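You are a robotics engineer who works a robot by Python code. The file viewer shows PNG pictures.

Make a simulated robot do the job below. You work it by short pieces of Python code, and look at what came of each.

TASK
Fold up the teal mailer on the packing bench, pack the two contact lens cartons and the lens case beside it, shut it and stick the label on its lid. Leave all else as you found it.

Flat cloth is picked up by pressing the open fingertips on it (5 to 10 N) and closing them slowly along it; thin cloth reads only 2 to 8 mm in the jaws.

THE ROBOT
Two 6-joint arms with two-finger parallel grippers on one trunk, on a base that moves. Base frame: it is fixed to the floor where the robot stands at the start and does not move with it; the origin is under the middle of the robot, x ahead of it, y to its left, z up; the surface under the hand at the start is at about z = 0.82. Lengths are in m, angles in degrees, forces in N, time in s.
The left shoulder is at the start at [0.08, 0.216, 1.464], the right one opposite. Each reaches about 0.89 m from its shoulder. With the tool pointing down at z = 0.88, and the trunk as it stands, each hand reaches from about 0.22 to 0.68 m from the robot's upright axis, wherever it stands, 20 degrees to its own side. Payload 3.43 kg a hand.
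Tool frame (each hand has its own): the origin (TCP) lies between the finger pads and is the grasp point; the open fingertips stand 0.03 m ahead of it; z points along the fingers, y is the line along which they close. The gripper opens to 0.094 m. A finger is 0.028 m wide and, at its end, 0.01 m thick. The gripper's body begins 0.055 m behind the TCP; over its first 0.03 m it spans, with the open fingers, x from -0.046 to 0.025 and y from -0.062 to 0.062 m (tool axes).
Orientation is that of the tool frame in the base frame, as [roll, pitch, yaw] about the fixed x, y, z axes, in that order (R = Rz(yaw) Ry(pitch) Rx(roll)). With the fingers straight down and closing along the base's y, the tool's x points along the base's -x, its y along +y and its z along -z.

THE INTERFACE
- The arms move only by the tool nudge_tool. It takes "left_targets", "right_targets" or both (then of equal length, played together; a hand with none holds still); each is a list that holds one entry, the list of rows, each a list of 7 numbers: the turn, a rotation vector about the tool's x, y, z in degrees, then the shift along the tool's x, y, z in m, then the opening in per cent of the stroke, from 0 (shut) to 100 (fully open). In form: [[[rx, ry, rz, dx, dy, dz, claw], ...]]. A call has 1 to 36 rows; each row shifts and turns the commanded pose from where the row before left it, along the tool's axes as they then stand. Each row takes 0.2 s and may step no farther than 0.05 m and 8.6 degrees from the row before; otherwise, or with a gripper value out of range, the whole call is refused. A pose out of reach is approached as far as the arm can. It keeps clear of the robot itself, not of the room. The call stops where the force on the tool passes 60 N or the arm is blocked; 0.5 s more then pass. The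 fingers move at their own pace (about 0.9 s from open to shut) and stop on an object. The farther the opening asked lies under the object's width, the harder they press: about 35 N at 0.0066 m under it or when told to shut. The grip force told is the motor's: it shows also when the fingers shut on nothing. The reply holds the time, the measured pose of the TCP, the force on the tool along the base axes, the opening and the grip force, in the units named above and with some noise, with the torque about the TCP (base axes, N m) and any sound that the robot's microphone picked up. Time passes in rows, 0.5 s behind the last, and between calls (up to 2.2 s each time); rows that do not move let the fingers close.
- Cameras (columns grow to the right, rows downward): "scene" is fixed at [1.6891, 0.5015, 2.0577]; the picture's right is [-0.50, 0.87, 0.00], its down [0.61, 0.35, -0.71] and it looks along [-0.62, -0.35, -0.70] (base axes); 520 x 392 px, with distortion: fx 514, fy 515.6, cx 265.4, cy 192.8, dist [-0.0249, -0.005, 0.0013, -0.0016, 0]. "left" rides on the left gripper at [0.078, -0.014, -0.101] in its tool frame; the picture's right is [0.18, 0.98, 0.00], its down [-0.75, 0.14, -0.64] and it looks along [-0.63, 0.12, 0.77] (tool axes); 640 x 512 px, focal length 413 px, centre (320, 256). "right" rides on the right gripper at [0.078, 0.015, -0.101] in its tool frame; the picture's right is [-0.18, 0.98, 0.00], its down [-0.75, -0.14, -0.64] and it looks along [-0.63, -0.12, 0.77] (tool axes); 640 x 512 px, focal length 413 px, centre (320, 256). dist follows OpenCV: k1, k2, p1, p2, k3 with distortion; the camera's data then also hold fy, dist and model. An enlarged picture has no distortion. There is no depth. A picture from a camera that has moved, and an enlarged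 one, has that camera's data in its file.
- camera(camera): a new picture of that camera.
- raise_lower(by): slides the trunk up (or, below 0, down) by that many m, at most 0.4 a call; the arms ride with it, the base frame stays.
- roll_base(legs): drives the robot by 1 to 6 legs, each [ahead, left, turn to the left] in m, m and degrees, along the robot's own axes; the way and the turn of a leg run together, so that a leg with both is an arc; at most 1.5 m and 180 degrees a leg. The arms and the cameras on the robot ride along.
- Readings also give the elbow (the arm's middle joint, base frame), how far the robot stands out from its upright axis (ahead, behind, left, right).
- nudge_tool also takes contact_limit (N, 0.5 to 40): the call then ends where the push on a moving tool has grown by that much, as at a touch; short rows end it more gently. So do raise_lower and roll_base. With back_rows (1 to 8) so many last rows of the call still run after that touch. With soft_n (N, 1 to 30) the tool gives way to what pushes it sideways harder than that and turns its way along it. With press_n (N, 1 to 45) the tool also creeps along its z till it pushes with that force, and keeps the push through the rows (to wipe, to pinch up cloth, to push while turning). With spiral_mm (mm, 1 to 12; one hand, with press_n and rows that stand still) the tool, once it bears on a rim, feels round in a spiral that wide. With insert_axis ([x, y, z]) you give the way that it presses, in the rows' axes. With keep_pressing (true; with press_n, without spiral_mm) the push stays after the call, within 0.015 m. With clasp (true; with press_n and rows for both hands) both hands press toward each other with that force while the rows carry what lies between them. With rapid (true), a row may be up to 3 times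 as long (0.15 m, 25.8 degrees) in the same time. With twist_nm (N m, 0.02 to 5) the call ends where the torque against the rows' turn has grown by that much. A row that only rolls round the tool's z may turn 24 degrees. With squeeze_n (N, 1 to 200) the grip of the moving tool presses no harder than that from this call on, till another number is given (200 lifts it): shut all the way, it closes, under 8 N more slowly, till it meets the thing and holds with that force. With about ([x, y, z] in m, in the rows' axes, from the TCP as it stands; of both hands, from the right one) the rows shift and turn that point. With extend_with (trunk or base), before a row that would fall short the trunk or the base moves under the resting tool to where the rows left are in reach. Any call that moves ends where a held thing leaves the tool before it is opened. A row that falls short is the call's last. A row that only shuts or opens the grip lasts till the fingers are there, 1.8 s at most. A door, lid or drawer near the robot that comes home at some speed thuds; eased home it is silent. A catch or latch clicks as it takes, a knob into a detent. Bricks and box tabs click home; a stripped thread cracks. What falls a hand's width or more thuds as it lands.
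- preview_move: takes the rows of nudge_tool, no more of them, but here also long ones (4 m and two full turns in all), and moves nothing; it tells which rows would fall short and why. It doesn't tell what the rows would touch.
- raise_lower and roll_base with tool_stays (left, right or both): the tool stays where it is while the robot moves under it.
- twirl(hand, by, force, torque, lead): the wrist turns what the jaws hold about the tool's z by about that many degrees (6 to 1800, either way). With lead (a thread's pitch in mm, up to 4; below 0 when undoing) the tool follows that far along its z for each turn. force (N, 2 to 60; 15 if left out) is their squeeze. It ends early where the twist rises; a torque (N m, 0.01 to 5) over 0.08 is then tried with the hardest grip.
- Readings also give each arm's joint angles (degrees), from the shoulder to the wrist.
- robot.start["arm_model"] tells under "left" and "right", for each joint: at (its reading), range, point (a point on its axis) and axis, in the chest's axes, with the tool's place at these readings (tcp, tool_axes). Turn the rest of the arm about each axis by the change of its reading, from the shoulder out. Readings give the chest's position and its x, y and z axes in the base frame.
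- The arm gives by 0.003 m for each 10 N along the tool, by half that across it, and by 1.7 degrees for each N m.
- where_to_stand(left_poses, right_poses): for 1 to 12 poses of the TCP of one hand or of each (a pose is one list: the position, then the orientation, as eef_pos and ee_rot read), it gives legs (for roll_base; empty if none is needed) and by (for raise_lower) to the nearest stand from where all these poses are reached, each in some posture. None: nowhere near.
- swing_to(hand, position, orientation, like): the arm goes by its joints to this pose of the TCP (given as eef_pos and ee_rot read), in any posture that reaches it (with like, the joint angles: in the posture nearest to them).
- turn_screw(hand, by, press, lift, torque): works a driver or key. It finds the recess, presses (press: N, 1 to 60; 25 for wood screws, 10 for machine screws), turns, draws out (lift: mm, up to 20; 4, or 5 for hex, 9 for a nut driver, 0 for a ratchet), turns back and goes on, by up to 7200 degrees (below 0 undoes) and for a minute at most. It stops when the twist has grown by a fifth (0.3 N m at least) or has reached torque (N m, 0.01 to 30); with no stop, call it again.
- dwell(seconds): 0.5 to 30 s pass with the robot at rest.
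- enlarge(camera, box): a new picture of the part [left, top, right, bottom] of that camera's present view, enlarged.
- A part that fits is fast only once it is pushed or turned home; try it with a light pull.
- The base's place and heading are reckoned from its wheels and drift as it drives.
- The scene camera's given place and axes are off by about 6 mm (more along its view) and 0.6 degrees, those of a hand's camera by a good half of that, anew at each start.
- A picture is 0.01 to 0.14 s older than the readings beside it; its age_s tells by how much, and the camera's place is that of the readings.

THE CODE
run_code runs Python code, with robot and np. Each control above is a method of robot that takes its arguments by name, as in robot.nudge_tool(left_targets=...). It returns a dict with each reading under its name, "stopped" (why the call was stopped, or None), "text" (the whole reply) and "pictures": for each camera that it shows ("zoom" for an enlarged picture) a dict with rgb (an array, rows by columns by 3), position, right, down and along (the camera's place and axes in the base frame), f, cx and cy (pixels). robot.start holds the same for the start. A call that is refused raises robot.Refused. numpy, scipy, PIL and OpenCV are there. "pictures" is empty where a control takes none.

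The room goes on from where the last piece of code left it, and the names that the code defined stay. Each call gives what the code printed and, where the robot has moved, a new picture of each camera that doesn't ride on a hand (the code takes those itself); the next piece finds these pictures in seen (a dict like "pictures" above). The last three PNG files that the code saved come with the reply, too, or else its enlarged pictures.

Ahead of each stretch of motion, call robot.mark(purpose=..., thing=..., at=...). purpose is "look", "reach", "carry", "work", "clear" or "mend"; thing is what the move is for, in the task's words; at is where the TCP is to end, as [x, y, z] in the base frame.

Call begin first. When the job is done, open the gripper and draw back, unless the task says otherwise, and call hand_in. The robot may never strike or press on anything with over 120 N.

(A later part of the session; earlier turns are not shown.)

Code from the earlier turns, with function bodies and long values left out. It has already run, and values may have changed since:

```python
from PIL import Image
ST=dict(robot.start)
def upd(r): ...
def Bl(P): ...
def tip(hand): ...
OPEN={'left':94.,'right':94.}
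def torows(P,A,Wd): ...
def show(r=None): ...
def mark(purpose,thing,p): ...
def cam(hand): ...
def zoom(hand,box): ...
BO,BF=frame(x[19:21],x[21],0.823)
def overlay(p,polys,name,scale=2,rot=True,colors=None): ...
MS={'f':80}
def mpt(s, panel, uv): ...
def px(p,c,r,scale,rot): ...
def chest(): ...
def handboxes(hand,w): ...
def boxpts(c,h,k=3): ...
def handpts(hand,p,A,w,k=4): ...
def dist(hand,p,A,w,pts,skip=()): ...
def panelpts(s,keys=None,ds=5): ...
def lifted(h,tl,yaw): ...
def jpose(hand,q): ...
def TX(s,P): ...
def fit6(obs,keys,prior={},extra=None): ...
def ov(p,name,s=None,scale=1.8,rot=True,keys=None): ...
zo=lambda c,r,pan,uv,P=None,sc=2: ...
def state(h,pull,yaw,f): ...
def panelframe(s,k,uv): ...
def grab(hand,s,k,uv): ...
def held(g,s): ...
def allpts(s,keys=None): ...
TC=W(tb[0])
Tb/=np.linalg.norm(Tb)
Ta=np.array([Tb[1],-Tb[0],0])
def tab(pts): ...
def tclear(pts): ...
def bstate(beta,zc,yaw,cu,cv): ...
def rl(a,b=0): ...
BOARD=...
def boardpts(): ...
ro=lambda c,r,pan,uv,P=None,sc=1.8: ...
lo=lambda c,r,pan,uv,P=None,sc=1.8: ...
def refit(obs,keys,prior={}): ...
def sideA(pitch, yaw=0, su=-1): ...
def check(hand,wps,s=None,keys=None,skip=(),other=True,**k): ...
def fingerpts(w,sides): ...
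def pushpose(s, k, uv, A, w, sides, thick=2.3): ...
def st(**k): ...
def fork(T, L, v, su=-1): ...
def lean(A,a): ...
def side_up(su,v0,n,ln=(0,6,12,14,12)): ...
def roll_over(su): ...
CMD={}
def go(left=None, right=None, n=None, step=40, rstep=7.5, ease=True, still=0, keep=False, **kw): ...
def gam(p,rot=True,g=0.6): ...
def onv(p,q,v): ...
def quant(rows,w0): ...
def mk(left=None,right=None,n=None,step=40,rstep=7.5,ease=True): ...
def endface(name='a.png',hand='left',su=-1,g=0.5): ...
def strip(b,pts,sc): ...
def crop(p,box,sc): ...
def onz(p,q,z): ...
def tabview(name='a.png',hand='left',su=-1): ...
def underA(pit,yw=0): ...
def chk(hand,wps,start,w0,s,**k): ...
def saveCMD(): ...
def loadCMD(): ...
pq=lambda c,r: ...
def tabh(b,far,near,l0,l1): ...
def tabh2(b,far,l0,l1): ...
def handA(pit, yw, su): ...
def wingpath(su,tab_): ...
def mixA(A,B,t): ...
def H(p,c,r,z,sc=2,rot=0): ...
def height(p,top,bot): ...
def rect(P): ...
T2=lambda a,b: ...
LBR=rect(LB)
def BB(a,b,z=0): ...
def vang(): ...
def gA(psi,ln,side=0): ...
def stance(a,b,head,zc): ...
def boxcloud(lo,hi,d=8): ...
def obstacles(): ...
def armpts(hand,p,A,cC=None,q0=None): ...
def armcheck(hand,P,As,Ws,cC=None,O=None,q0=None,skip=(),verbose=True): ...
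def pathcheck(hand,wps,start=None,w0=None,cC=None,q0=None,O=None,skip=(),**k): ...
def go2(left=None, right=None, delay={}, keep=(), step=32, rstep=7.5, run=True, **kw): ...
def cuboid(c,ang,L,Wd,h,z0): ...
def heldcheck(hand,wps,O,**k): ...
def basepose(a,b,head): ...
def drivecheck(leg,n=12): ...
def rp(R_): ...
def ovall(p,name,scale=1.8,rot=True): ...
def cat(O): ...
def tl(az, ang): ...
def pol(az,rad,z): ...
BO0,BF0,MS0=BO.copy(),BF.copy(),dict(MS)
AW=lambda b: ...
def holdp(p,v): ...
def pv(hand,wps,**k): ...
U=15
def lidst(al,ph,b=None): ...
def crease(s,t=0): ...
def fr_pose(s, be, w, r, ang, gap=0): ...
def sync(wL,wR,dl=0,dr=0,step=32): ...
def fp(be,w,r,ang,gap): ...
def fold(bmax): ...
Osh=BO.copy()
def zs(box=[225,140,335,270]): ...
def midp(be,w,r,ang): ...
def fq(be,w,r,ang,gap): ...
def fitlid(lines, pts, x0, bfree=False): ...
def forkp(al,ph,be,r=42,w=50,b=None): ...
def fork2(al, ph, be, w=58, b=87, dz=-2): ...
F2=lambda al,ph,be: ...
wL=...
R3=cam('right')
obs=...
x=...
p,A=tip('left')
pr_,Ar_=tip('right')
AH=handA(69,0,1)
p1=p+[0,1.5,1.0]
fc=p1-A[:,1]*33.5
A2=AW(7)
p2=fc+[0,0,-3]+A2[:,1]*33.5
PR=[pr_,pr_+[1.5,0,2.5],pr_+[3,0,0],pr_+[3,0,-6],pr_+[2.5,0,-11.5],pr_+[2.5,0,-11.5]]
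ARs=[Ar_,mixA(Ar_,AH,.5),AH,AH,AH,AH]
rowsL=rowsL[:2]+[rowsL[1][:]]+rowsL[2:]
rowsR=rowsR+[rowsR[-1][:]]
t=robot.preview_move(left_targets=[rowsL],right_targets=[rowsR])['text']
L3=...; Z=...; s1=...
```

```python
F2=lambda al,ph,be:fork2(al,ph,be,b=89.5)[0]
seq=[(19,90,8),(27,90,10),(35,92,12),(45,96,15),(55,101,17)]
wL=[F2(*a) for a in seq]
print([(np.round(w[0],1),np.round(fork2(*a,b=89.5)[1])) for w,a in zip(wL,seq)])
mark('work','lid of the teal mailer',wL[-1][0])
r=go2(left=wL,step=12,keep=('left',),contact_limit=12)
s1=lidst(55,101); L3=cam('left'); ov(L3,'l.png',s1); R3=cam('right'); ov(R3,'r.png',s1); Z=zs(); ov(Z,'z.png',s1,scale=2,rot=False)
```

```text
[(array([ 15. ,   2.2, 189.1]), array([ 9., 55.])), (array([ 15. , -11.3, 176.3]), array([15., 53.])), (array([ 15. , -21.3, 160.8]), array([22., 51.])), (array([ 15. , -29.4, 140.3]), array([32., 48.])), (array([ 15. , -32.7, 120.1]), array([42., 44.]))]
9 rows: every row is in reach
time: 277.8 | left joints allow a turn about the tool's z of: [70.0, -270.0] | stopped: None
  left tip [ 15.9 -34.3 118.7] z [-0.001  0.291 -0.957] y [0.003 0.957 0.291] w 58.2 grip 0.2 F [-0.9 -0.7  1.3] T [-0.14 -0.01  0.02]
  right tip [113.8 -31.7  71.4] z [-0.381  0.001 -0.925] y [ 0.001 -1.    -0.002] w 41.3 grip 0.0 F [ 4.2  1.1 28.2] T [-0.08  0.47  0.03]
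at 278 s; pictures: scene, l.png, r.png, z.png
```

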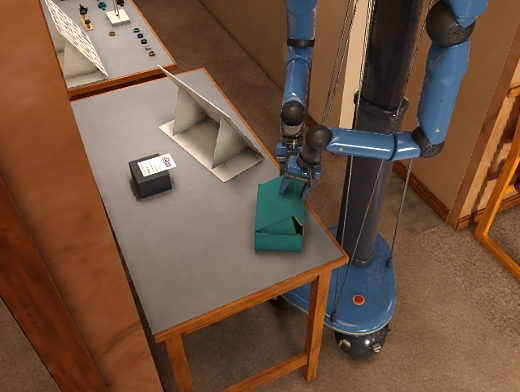

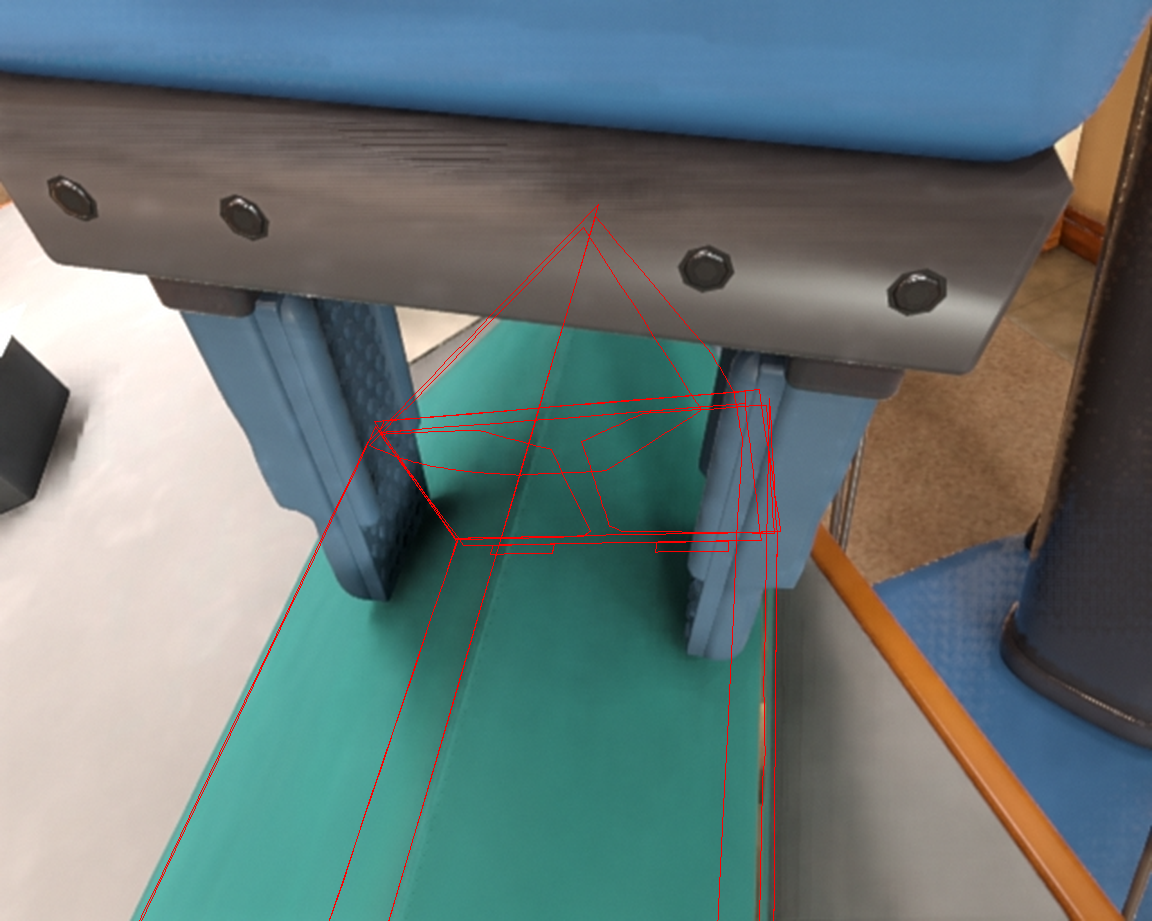

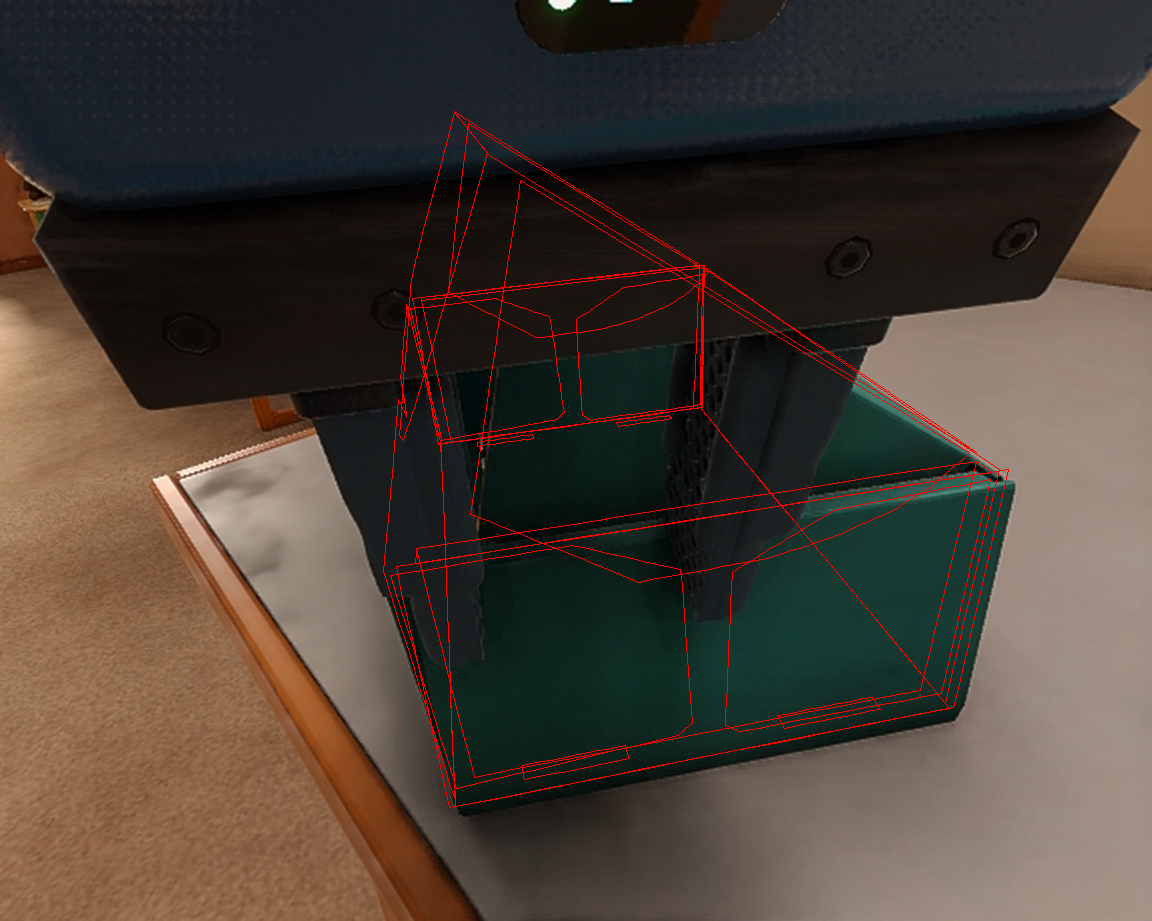

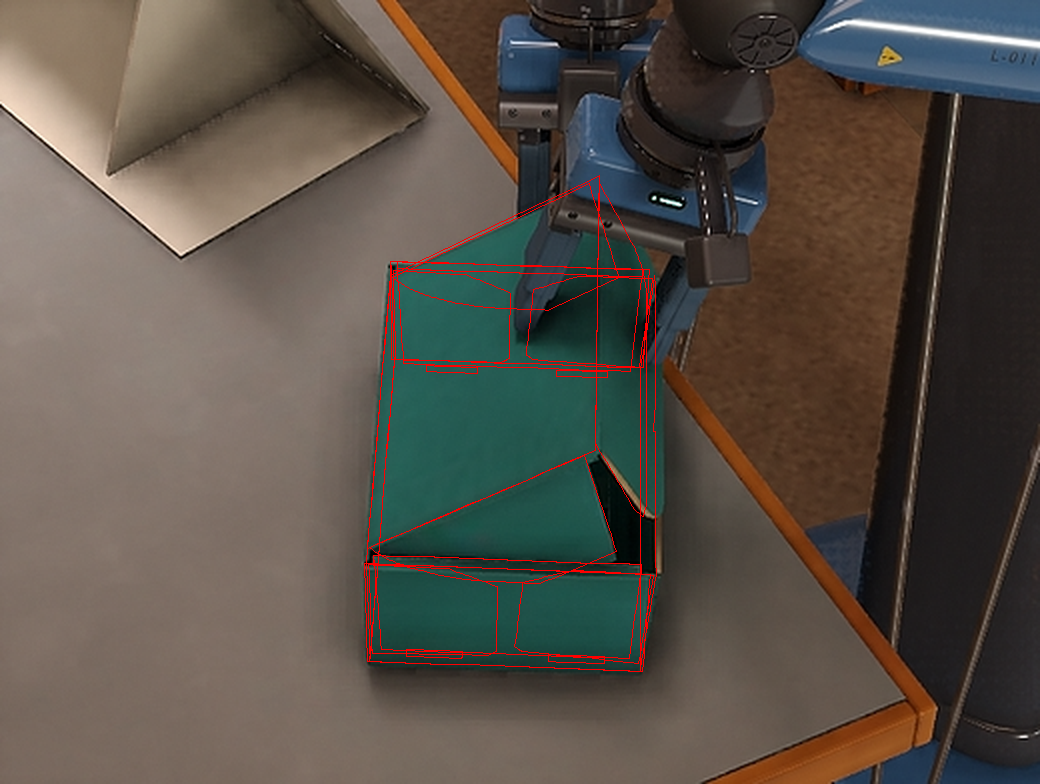

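```python
x=fitlid([lo(402,920,'flap',(279,-2.3)),lo(502,565,'flap',(279,-2.3)),lo(756,920,'flap',(347,-2.3)),lo(762,690,'flap',(347,-2.3)),lo(133,920,'lid',(144.5,-2.3))],[zo(600,454,'flap',(-93,279,-1)),zo(658,517,'flap',(-75,347,-1)),zo(370,551,'lid',(-98,144.5,-1)),ro(975,458,'lid',(98,144.5,-2.3))],[56,96],True)
s1=lidst(*x); print('flap tip',np.round(mpt(s1,'flap',(0,347,-2.3)),1),'crease',np.round(crease(s1),1),'wall inner top',np.round(mpt(s1,'f',(50,-143,0)),1))
p,A=tip('left'); print('rear corner',np.round(p+A[:,1]*29,1),'front',np.round(p-A[:,1]*29,1), CMD['left'][0])
for c,r_ in[(773,920),(776,650),(762,760)]: print(np.round(onz(L3,px(L3,c,r_,1.8,1),73.5),1))
Q=zoom('left',[160,0,300,180]); Image.fromarray(gam(Q)).resize((Q['rgb'].shape[1]*2,Q['rgb'].shape[0]*2),Image.LANCZOS).save('q.png')
Q2=zs([280,196,305,222]); Image.fromarray(gam(Q2,False)).resize((Q2['rgb'].shape[1]*2,Q2['rgb'].shape[0]*2),Image.LANCZOS).save('q2.png')
```

```text
[55.8 97.1 89.4] res [-1.6 -1.6  0.2  0.4  0.7 -0.2 -2.7 -0.1 -4.  -1.1 -1.1 -1.2  1.9  1.1]
flap tip [ -0.  -74.5  91.6] crease [ 15.  -41.5 151.1] wall inner top [ 50.  -73.4  73.9]
rear corner [ 16.   -6.6 127.1] front [ 15.8 -62.1 110.3] [ 15.         -32.68825166 120.07159964]
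[-35.  -75.9  73.5]
[ 21.4 -76.   73.5]
[ -4.8 -73.2  73.5]
at 278 s; pictures: q.png, q2.png
```

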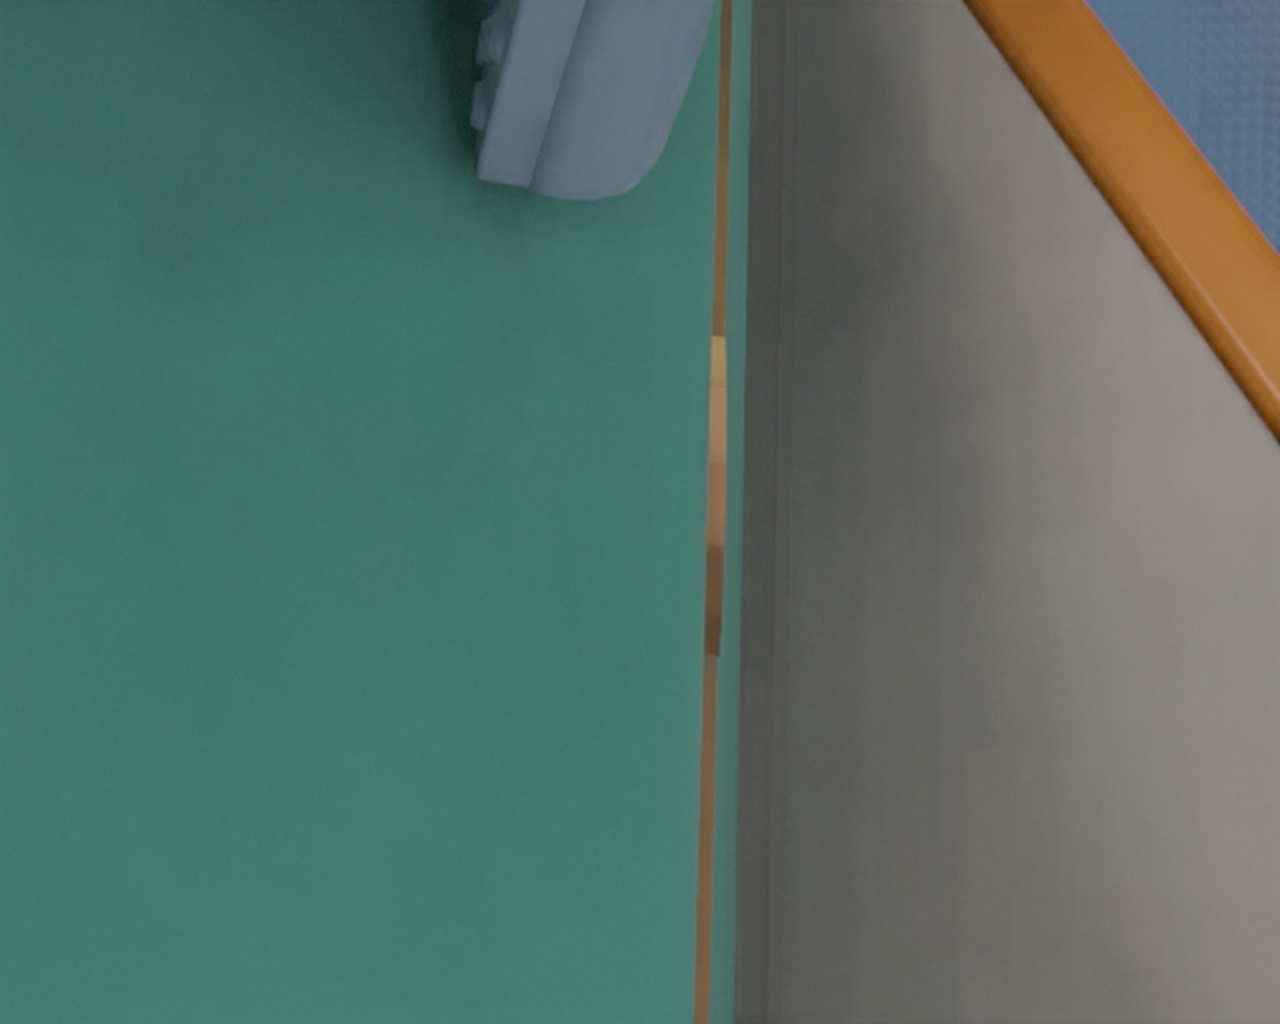

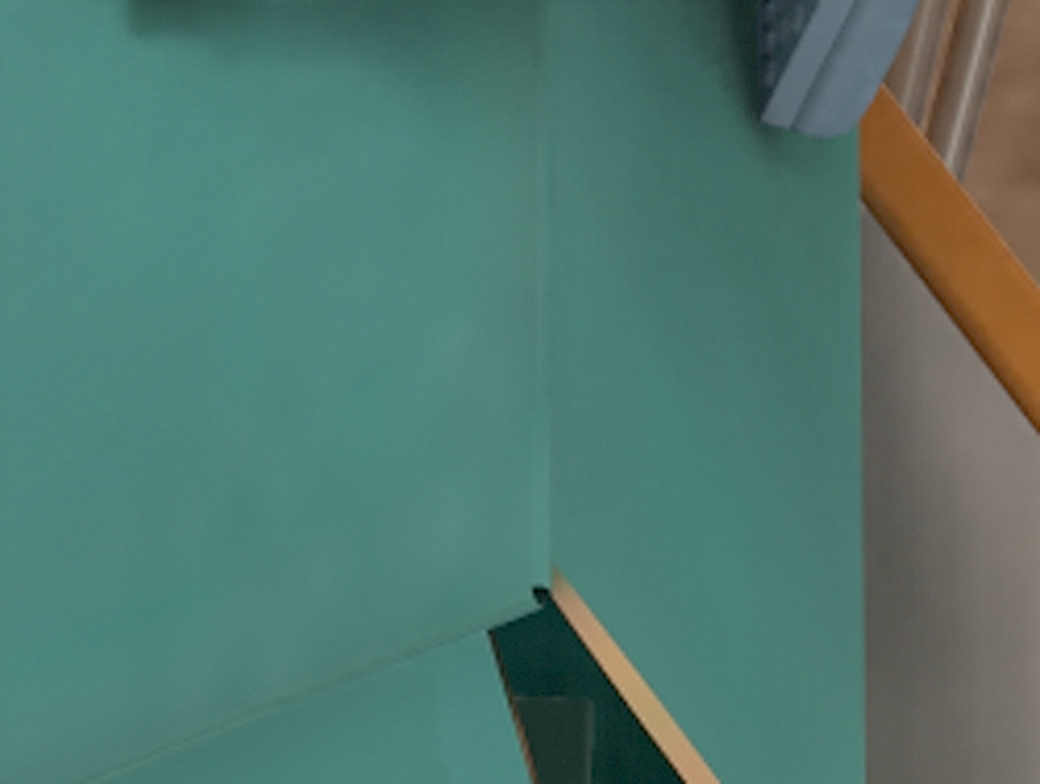

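```python
def F3(al,ph,be,dv=3.2):
    p,A,w=F2(al,ph,be); return (p+[0,dv,0.5],A,w)
def rearp(v,al,be):
    A=AW(be); z=75.5+2.3-2+(69.7-v)*np.tan(np.radians(90-al)); return (np.array([U,v,z])-A[:,1]*29,A,58)
wL=[F3(58.5,102.5,18),F3(63,103,19),F3(67.5,100,19,2),rearp(-24,72.5,15),rearp(-30,81,12),rearp(-32,92.3,11)]
for p,A,w in wL: print(np.round(p,1),'front corner',np.round(p-A[:,1]*29,1)[1:],'rear',np.round(p+A[:,1]*29,1)[1:],dist('left',p,A,w,allpts(MS,['f'])),dist('right',*tip('right'),42,handpts('left',p,A,w,6)))
mark('work','lid of the teal mailer',wL[-1][0])
r=go2(left=wL,step=7,keep=('left',),contact_limit=11)
s1=lidst(90,86); L3=cam('left'); ov(L3,'l.png',s1); R3=cam('right'); ov(R3,'r.png',s1); Z=zs(); ov(Z,'z.png',s1,scale=2,rot=False)
```

```text
[ 15.  -30.2 114. ] front corner [-57.8 105. ] rear [ -2.6 122.9] (29, 'finger') (52, 'box')
[ 15.  -31.5 106.3] front corner [-58.9  96.9] rear [ -4.  115.8] (20, 'finger') (49, 'box')
[ 15.  -35.3 100. ] front corner [-62.7  90.5] rear [ -7.9 109.4] (13, 'finger') (47, 'box')
[ 15.  -52.   97.8] front corner [-80.   90.3] rear [-24.  105.3] (18, 'finger') (48, 'box')
[ 15.  -58.4  85.6] front corner [-86.7  79.5] rear [-30.   91.6] (14, 'finger') (45, 'box')
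[ 15.  -60.5  66.2] front corner [-88.9  60.6] rear [-32.   71.7] (16, 'finger') (46, 'box')
12 rows: every row is in reach
time: 281.7 | left joints allow a turn about the tool's z of: [70.0, -270.0] | stopped: None
  left tip [ 16.1 -60.5  66.9] z [-0.001  0.194 -0.981] y [0.002 0.981 0.194] w 57.9 grip 0.0 F [ 0.2 -1.4  1.9] T [0.01 0.   0.01]
  right tip [113.7 -31.7  71.4] z [-0.381  0.001 -0.925] y [ 0.001 -1.    -0.002] w 41.3 grip 0.1 F [ 3.9  0.7 28.2] T [-0.08  0.47  0.03]
at 282 s; pictures: scene, l.png, r.png, z.png
```

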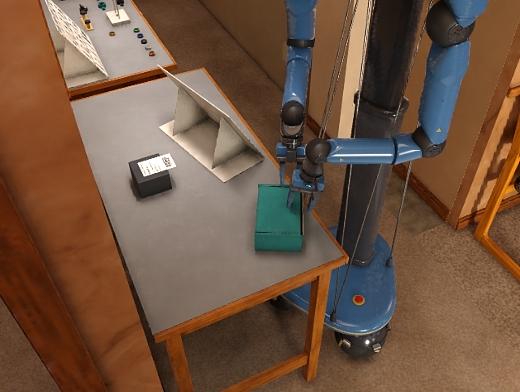

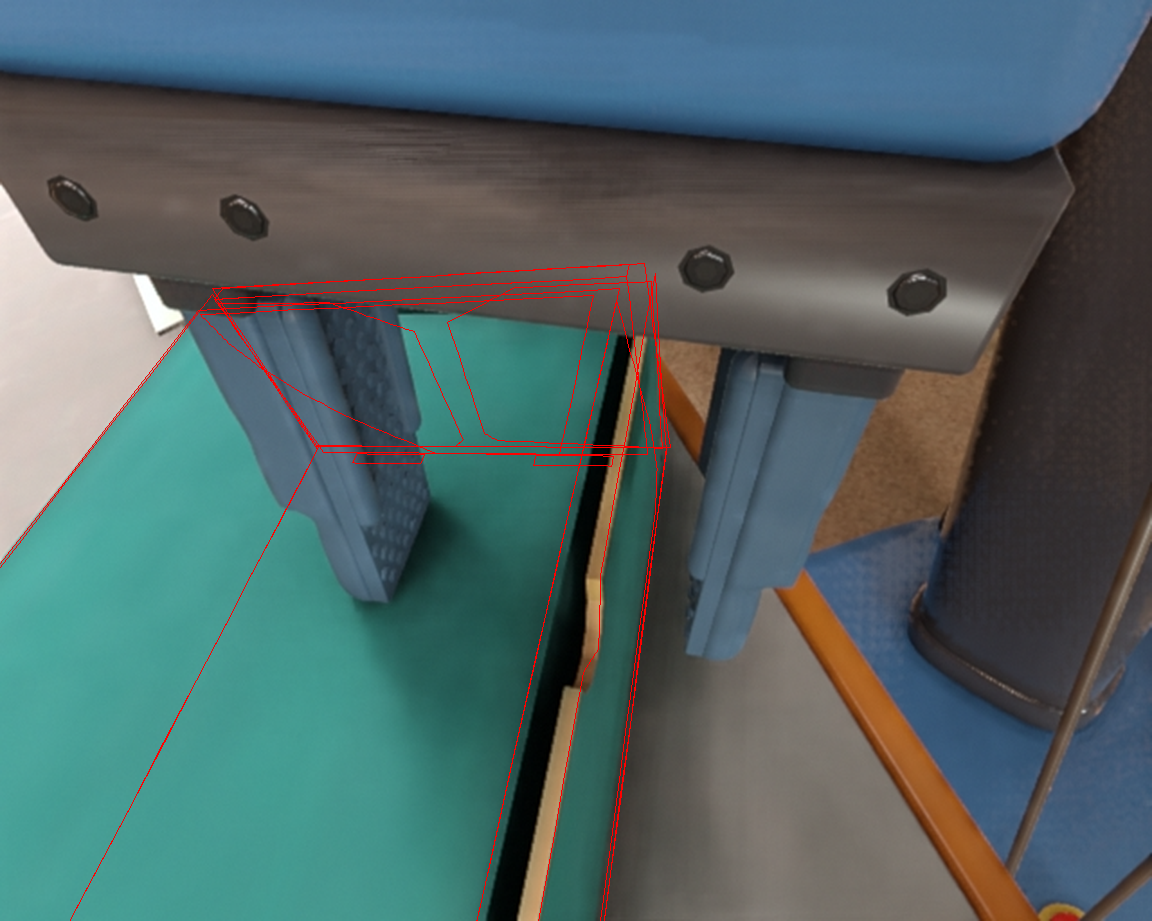

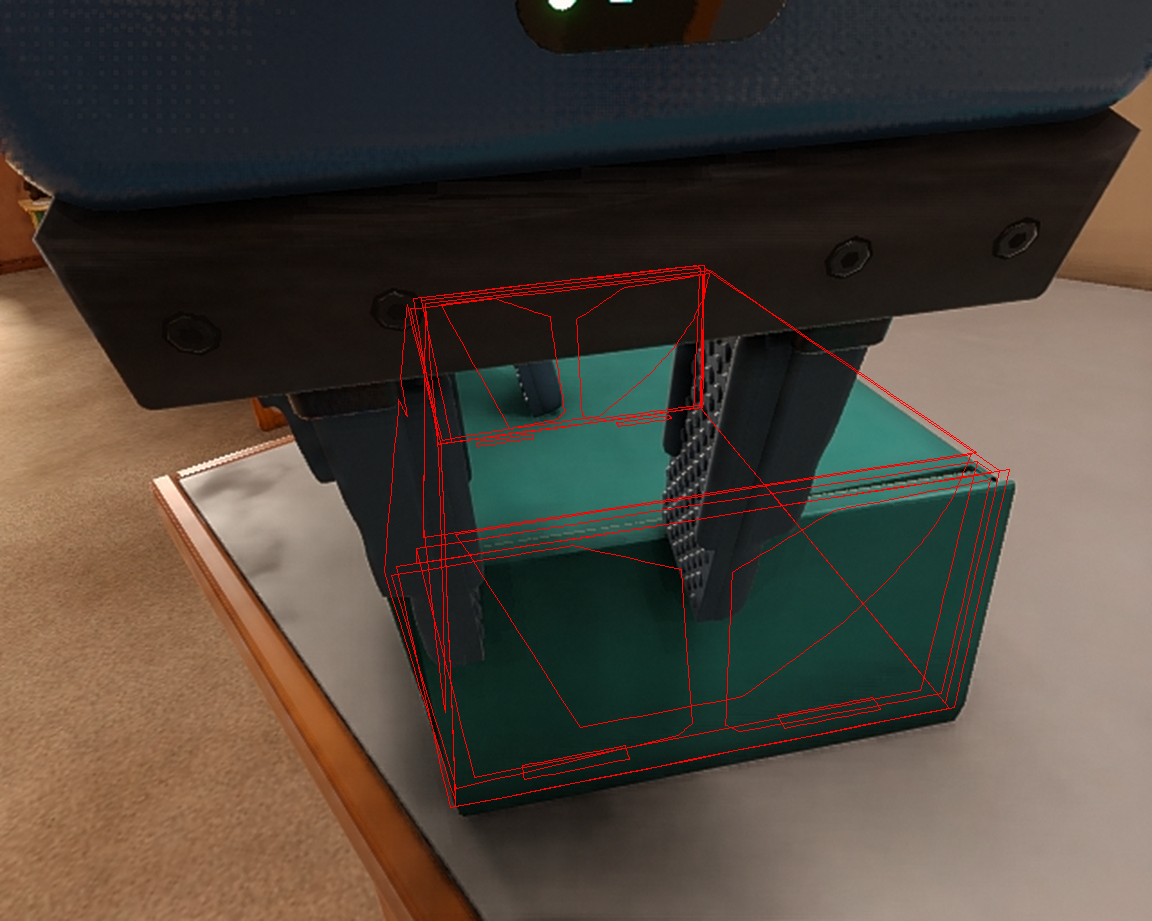

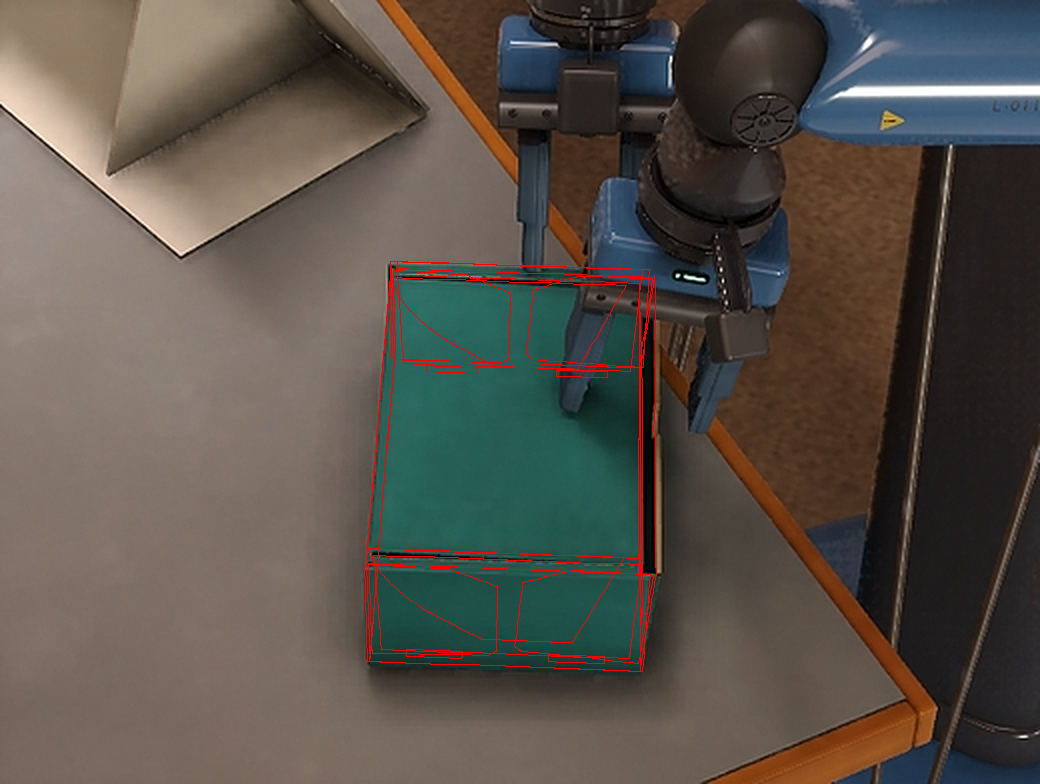

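```python
p,A=CMD['left']
mark('work','lid of the teal mailer',p+[0,0,-5])
r=go(left=[(p+[0,0,-6],A,58)],n=4,ease=False,keep=True,contact_limit=5,still=1)
L3=cam('left'); Image.fromarray(gam(L3)).resize((1152,922),Image.LANCZOS).save('l.png')
Q2=zoom('right',[70,190,400,454]); Image.fromarray(gam(Q2,True,0.6)).resize((1200,960),Image.LANCZOS).save('q2.png')
```

```text
time: 282.8 | left joints allow a turn about the tool's z of: [70.0, -270.0] | stopped in row 3 (left hand): the force on the tool changed by as much as was asked; the commanded pose now lies on the row's line, as far along as the tool got | stopped: stopped in row 3 (left hand): the force on the tool changed by as much as was asked; the commanded pose now lies on the row's line, as far along as the tool got
  left tip [ 14.7 -58.4  66.2] z [ 0.     0.194 -0.981] y [0.002 0.981 0.194] w 57.7 grip 0.1 F [0.  0.9 0.5] T [-0.03  0.   -0.01]
  right tip [111.7 -32.   73.2] z [-0.384  0.001 -0.923] y [ 0.002 -1.    -0.002] w 41.3 grip 0.0 F [0.3 1.5 3.6] T [ 0.01  0.07 -0.07]
at 283 s; pictures: scene, l.png, q2.png
```

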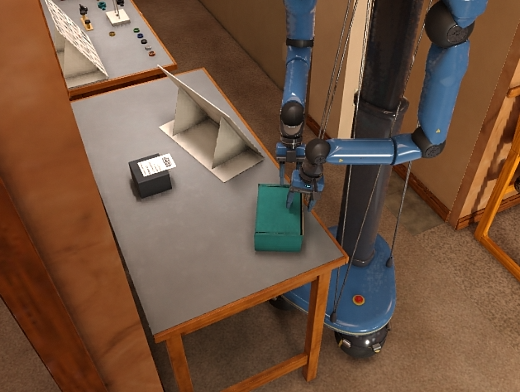

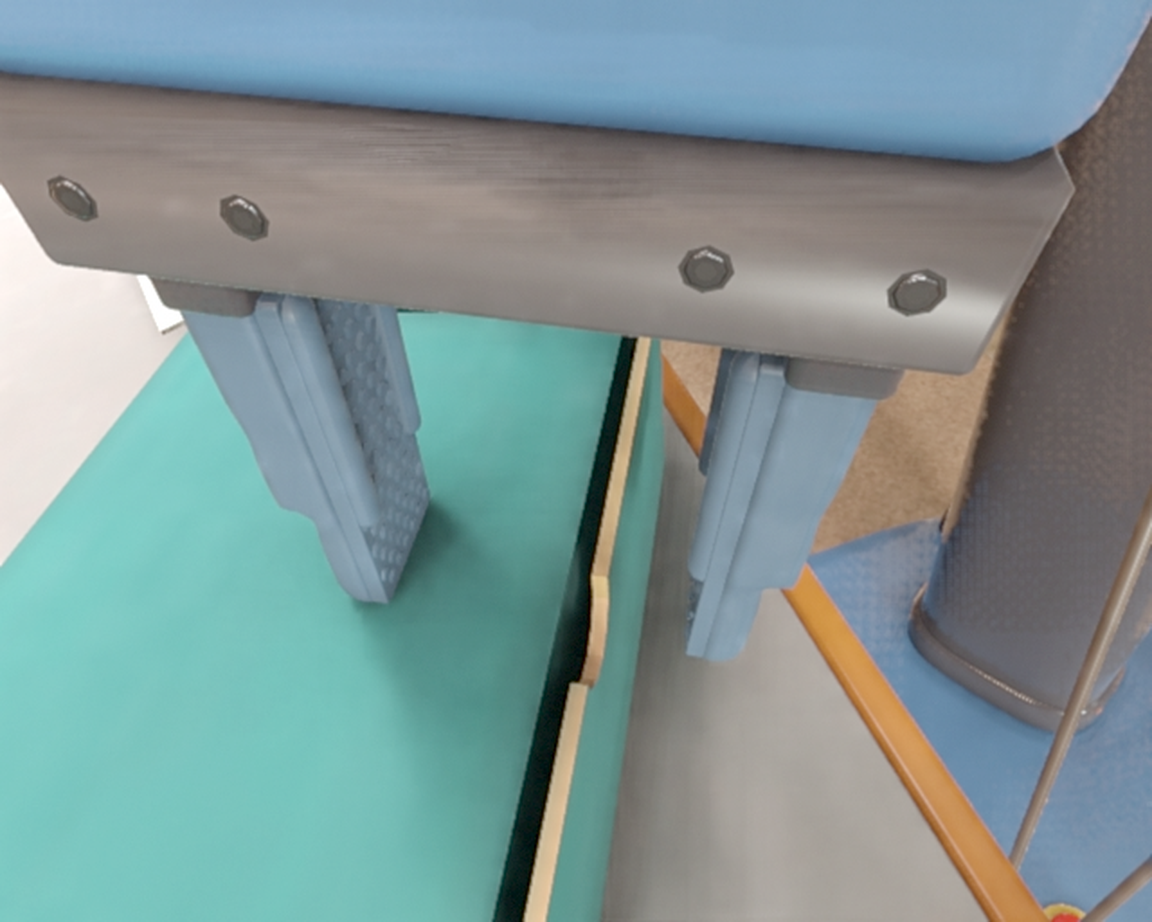

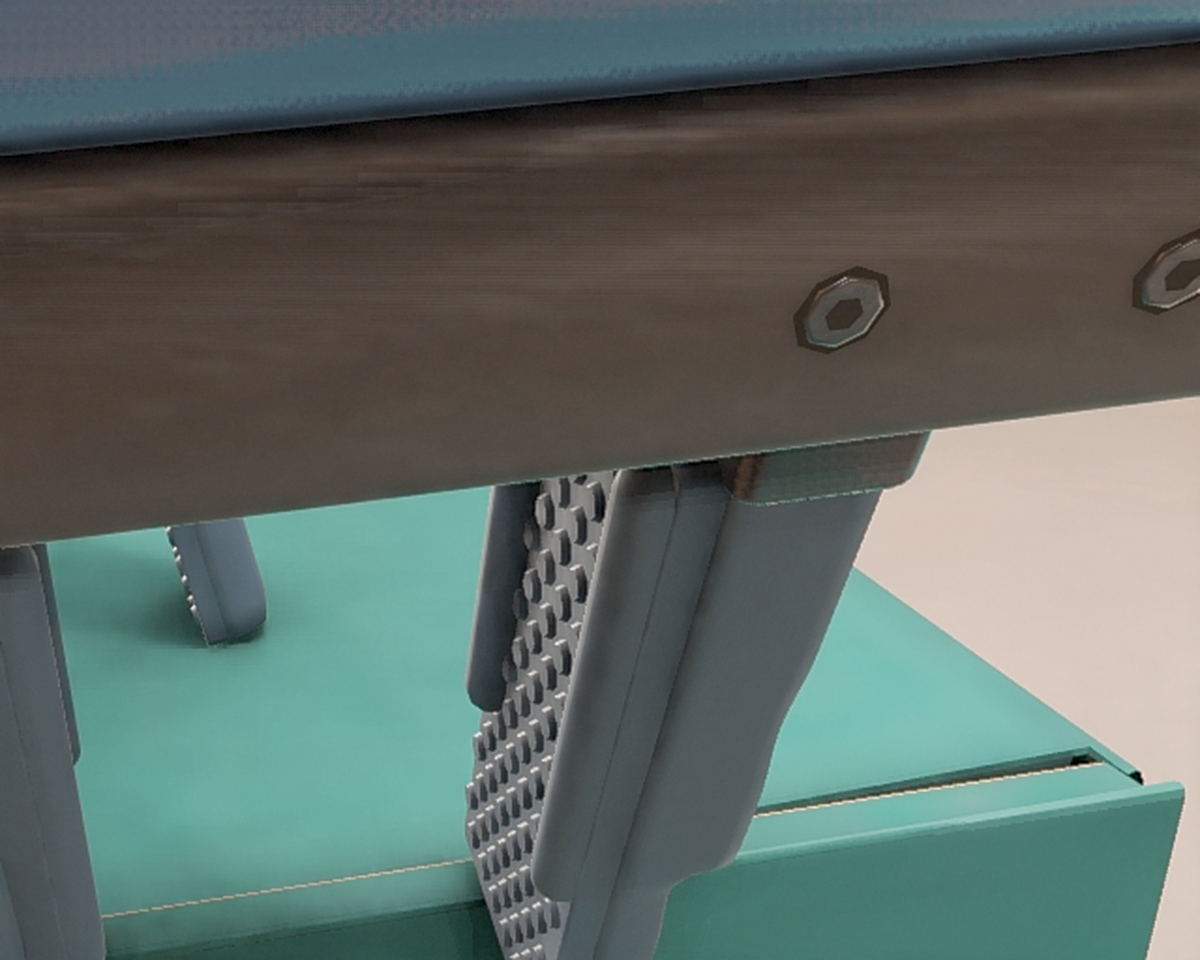

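```python
CMD.clear()
print(LBR, BOARD)
Q=zoom('scene',[115,135,195,205]); overlay(Q,[rp(LBR)],'q.png',2,False)
Q2=zoom('scene',[145,55,285,195]); Image.fromarray(gam(Q2,False,0.8)).resize((Q2['rgb'].shape[1]*2,Q2['rgb'].shape[0]*2),Image.LANCZOS).save('q2.png')
```

```text
{'c': array([ 0.73633838, -0.46621024,  0.8952485 ]), 'L': np.float64(0.1142798573325407), 'Wd': np.float64(0.07711475665343269), 'ang': np.float64(146.11535361993975), 'ang2': np.float64(-124.39222971544271), 'P': array([[ 0.8055795 , -0.46615444,  0.8956705 ],
       [ 0.7106559 , -0.40263174,  0.89490267],
       [ 0.66715191, -0.46607635,  0.89488687],
       [ 0.76196621, -0.52997844,  0.89553395]])} [[ 0.45414408 -0.20804864  0.82      ]
 [ 0.59684408 -0.25654864  1.084     ]
 [ 0.46014408 -0.64964864  1.084     ]
 [ 0.31754408 -0.60104864  0.82      ]]
at 283 s; pictures: q.png, q2.png
```

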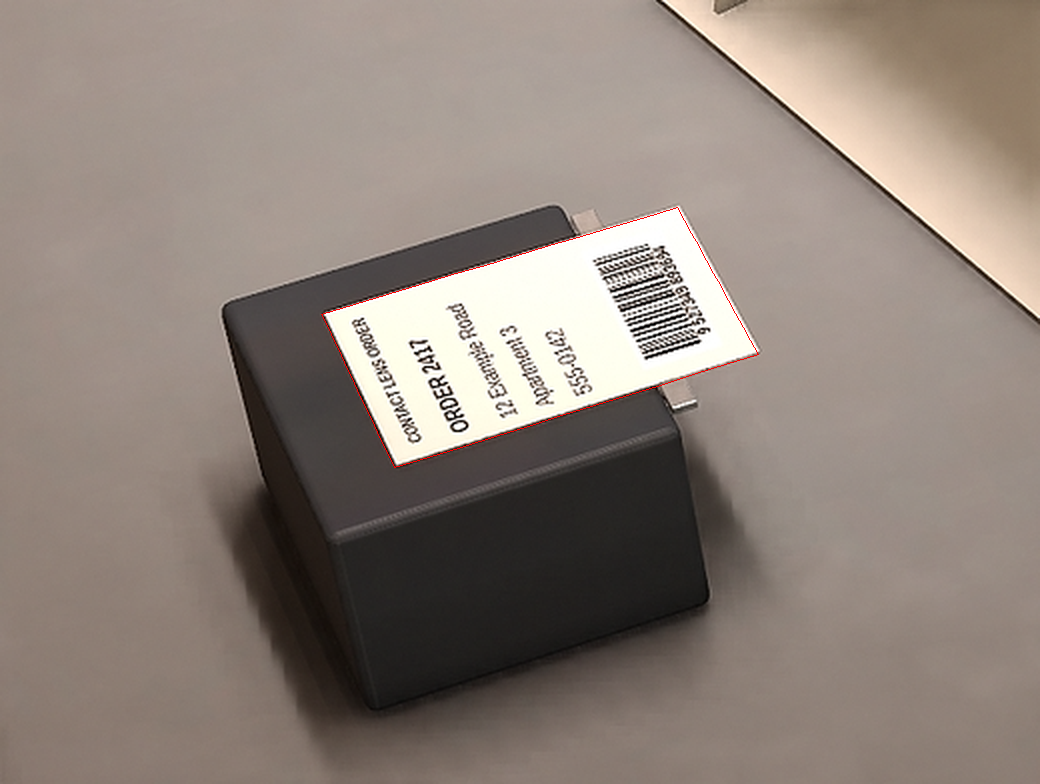

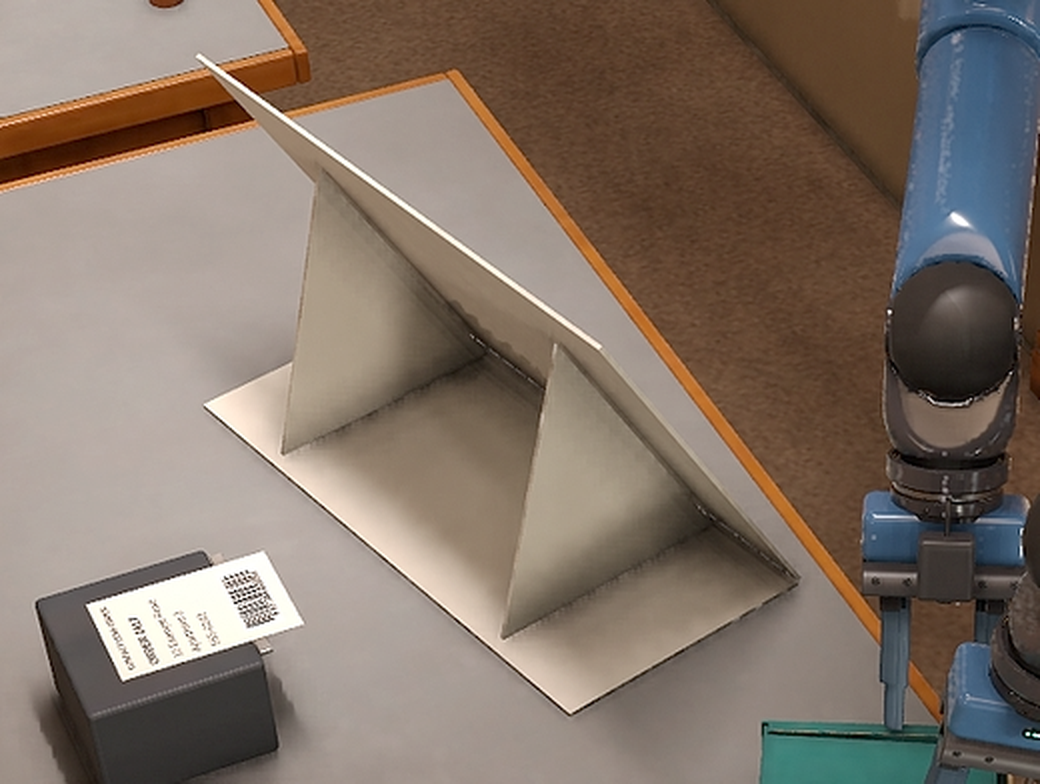

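```python
TC_old,LBR_old,BOARD_old=TC.copy(),dict(LBR),BOARD.copy()
dW=Osh-BO0; print('drift',np.round(dW*1000,1))
TC=TC+dW; BOARD=BOARD+dW; LBR=dict(LBR,P=LBR['P']+dW,c=LBR['c']+dW)
MB=lambda:BF.T@np.stack([np.array(Ta,float),np.array(Tb,float),[0,0,1.]],1)
def hz(az,pit,side):
    a,p=np.radians([az,pit]); z=np.array([np.sin(a)*np.cos(p),np.cos(a)*np.cos(p),-np.sin(p)]); x=side*np.array([-np.cos(a),np.sin(a),0]); return MB()@np.stack([x,np.cross(z,x),z],1)
print(np.round(tab(np.array([Bl(q) for q in LBR['P']])),1), 'v azimuth',np.degrees(np.arctan2(*(MB().T@[0,1,0])[:2])), 'box',np.round(tab([0,0,0])))
S=zoom('scene',[145,55,285,195]); S=dict(S,position=np.array(S['position'])+dW)
print('brace rear foot',np.round(tab(onz(S,px(S,503,637,2,0),0))),'foot corner',np.round(tab(onz(S,px(S,571,714,2,0),-1))))
def obstacles():
    br=np.array([BB(*(np.array([540,232,0])*(1-s-t)+np.array([552,185,235])*s+np.array([590,60,0])*t)) for s in np.linspace(0,1,25) for t in np.linspace(0,1,25) if s+t<=1])
    foot=np.array([BB(*(np.array([528,33,2])+np.array([-50,187,0])*s+np.array([401,112,0])*t)) for s in np.linspace(0,1,15) for t in np.linspace(0,1,30)])
    return dict(board=np.vstack([boardpts(),br,foot]),box=allpts(MS),printer=np.vstack([boxcloud((518,387,0),(636,496,74),5),boxcloud((530,376,70),(628,387,74),3)]),wall=boxcloud((-100,620,0),(1100,621,600),25))
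MS.update(lidst(91.5,86,89.5))
c,C=chest(); O=obstacles(); q0=np.array(ST['right_joint angles'],float); print(q0)
for dz in(0.08,0.13):
  for side in(1,-1):
    for dl in(10,25):
        A=hz(90-dl,2,side); p=BB(553,361,75)
        for roll in(-120,0,120):
            q=q0.copy(); q[6]=roll; q,e,_=armpts('right',p,A,(c-[0,0,dz],C),q)
            if e<2: break
        print(dz,side,dl,end=' '); armcheck('right',[p],[A],[14],(c-[0,0,dz],C),O,q)
```

```text
drift [-1.8 -4.2  0. ]
[[539.8 469.   75.2]
 [541.7 354.8  74.4]
 [618.6 355.2  74.4]
 [617.1 469.5  75. ]] v azimuth 28.029270308625748 box [[212. 129.   2.]]
brace rear foot [[555. 225.   2.]] foot corner [[471. 212.   1.]]
[-30.6 -41.1   0.  121.9   1.7 -58.2  -4.7]
0.08 1 10 right err 0@0 q [   7   13   52  -84  -99 -154] [   7   13   52  -84  -99 -154] end [   7   13   52  -84  -99 -154] {'arm-board': (59, 0), 'arm-box': (62, 0), 'hand-printer': (2, 0, 'finger')}
0.08 1 25 right err 0@0 q [   6    2   67  -90  -86 -158] [   6    2   67  -90  -86 -158] end [   6    2   67  -90  -86 -158] {'arm-board': (58, 0), 'hand-board': (64, 0, 'wrist'), 'arm-box': (29, 0), 'hand-box': (49, 0, 'wrist'), 'hand-printer': (3, 0, 'finger')}
0.08 -1 10 right err 0@0 q [  7  13  52 -84 -99  26] [  7  13  52 -84 -99  26] end [  7  13  52 -84 -99  26] {'arm-board': (59, 0), 'hand-board': (53, 0, 'cam'), 'arm-box': (62, 0), 'hand-printer': (2, 0, 'finger')}
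0.08 -1 25 right err 0@0 q [  6   2  67 -90 -86  22] [  6   2  67 -90 -86  22] end [  6   2  67 -90 -86  22] {'arm-board': (58, 0), 'hand-board': (43, 0, 'cam'), 'arm-box': (29, 0), 'hand-box': (49, 0, 'wrist'), 'hand-printer': (3, 0, 'finger')}
0.13 1 10 right err 0@0 q [   7    8   68  -86 -100 -166] [   7    8   68  -86 -100 -166] end [   7    8   68  -86 -100 -166] {'arm-board': (57, 0), 'arm-box': (35, 0), 'hand-printer': (2, 0, 'finger')}
0.13 1 25 right err 0@0 q [   6   -2   80  -89  -86 -169] [   6   -2   80  -89  -86 -169] end [   6   -2   80  -89  -86 -169] {'arm-board': (57, 0), 'hand-board': (64, 0, 'wrist'), 'arm-box': (15, 0), 'hand-box': (49, 0, 'wrist'), 'hand-printer': (3, 0, 'finger')}
0.13 -1 10 right err 0@0 q [   7    8   68  -86 -100   14] [   7    8   68  -86 -100   14] end [   7    8   68  -86 -100   14] {'arm-board': (57, 0), 'hand-board': (53, 0, 'cam'), 'arm-box': (35, 0), 'hand-printer': (2, 0, 'finger')}
0.13 -1 25 right err 0@0 q [  6  -2  80 -89 -86  11] [  6  -2  80 -89 -86  11] end [  6  -2  80 -89 -86  11] {'arm-board': (57, 0), 'hand-board': (43, 0, 'cam'), 'arm-box': (15, 0), 'hand-box': (49, 0, 'wrist'), 'hand-printer': (3, 0, 'finger')}
at 283 s; pictures: 658_zoom.png
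```

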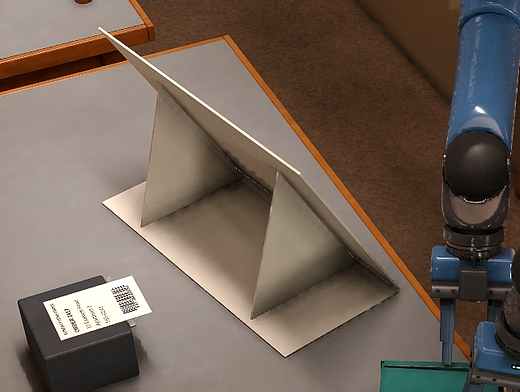

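```python
DL=10; DZ=80
AG=hz(90-DL,1.5,-1); pG=BB(556,359.5,74.6)
pre=pG-AG[:,2]*48-MB()[:,1]*4
pR,AR=tip('right'); pL,AL=tip('left')
wR=[(pR+[2,0,25],AR,42),(BB(315,120,150),mixA(AR,AG,0.22),42),(BB(385,250,170),mixA(AR,AG,0.6),30),(pre+[0,0,DZ],AG,24)]
wL=[(pL+[0,-2,35],AL,58),((-70,-75,175),AW(20),40),((-175,-90,235),AW(30),20)]
O=obstacles()
q=pathcheck('right',wR,O=O,step=34); pathcheck('left',wL,O=O,step=34); sync(wL,wR,step=34)
c,C=chest()
for dz in(0,40,80): armcheck('right',[pre+[0,0,DZ-dz]],[AG],[24],(c-[0,0,dz/1000],C),O,q)
print('bench clearance',tclear(handpts('right',pre,AG,24)),tclear(handpts('right',pG,AG,24)))
go2(left=wL,right=wR,step=34,run=False)
```

```text
17 rows right err 0@1 q [ -38  -42   50  -81 -107   -4] [  0  14 132   2 -58  27] end [   0   14   50  -81 -105   27] {'arm-board': (86, 17), 'hand-box': (-1, 0, 'finger'), 'hand-printer': (66, 17, 'finger')}
9 rows left err 0@4 q [ -48  -13  104    2 -100 -133] [ -4  -5 127  23 -83 -98] end [  -4   -5  126   23 -100 -133] {'hand-box': (0, 0, 'finger')}
[(44, 103), (46, 105), (42, 94), (59, 94), (79, 105), (100, 118), (112, 128), (119, 141), (132, 159), (132, 160), (123, 149), (121, 147), (126, 146), (145, 154), (171, 172), (198, 200), (222, 230), (237, 244)]
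right err 0@0 q [   0   14   50  -81 -105   27] [   0   14   50  -81 -105   27] end [   0   14   50  -81 -105   27] {'arm-board': (86, 0), 'hand-box': (72, 0, 'wrist'), 'hand-printer': (66, 0, 'finger')}
right err 0@0 q [   0   14   50  -81 -105   27] [   0   14   50  -81 -105   27] end [   0   14   50  -81 -105   27] {'arm-board': (82, 0), 'arm-box': (73, 0), 'hand-box': (59, 0, 'wrist'), 'hand-printer': (35, 0, 'finger')}
right err 0@0 q [   0   14   50  -81 -105   27] [   0   14   50  -81 -105   27] end [   0   14   50  -81 -105   27] {'arm-board': (79, 0), 'hand-board': (83, 0, 'cam'), 'arm-box': (47, 0), 'hand-box': (59, 0, 'wrist'), 'hand-printer': (29, 0, 'finger')}
bench clearance 16 15
17 rows: every row is in reach
at 283 s; pictures: scene
```

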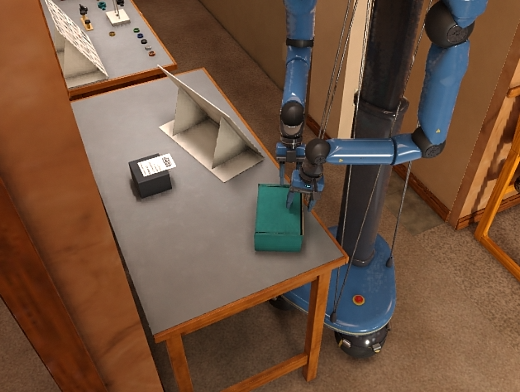

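```python
mark('reach','label',pre+[0,0,DZ])
r=go2(left=wL,right=wR,step=34,delay={'right':1})
R3=cam('right'); overlay(R3,[rp(LBR)],'r.png',1.8,True)
Z=zs(); Image.fromarray(Z['rgb'].astype(np.uint8)).resize((1040,784),Image.LANCZOS).save('z.png')
```

```text
18 rows: every row is in reach
time: 287.7 | left joints allow a turn about the tool's z of: [40.0, -300.0] | right joints allow a turn about the tool's z of: [140.0, -200.0] | stopped: None
  left tip [-175.5  -91.9  232.5] z [ 0.003  0.497 -0.868] y [0.001 0.868 0.497] w 20.0 grip 0.0 F [-0.1 -0.7  0.9] T [-0.05  0.01  0.05]
  right tip [161.4 333.7 151.6] z [ 0.79   0.612 -0.026] y [-0.02  -0.017 -1.   ] w 23.5 grip 0.0 F [ 0.1  0.3 -0.5] T [-0.    0.01  0.02]
at 288 s; pictures: scene, r.png, z.png
```

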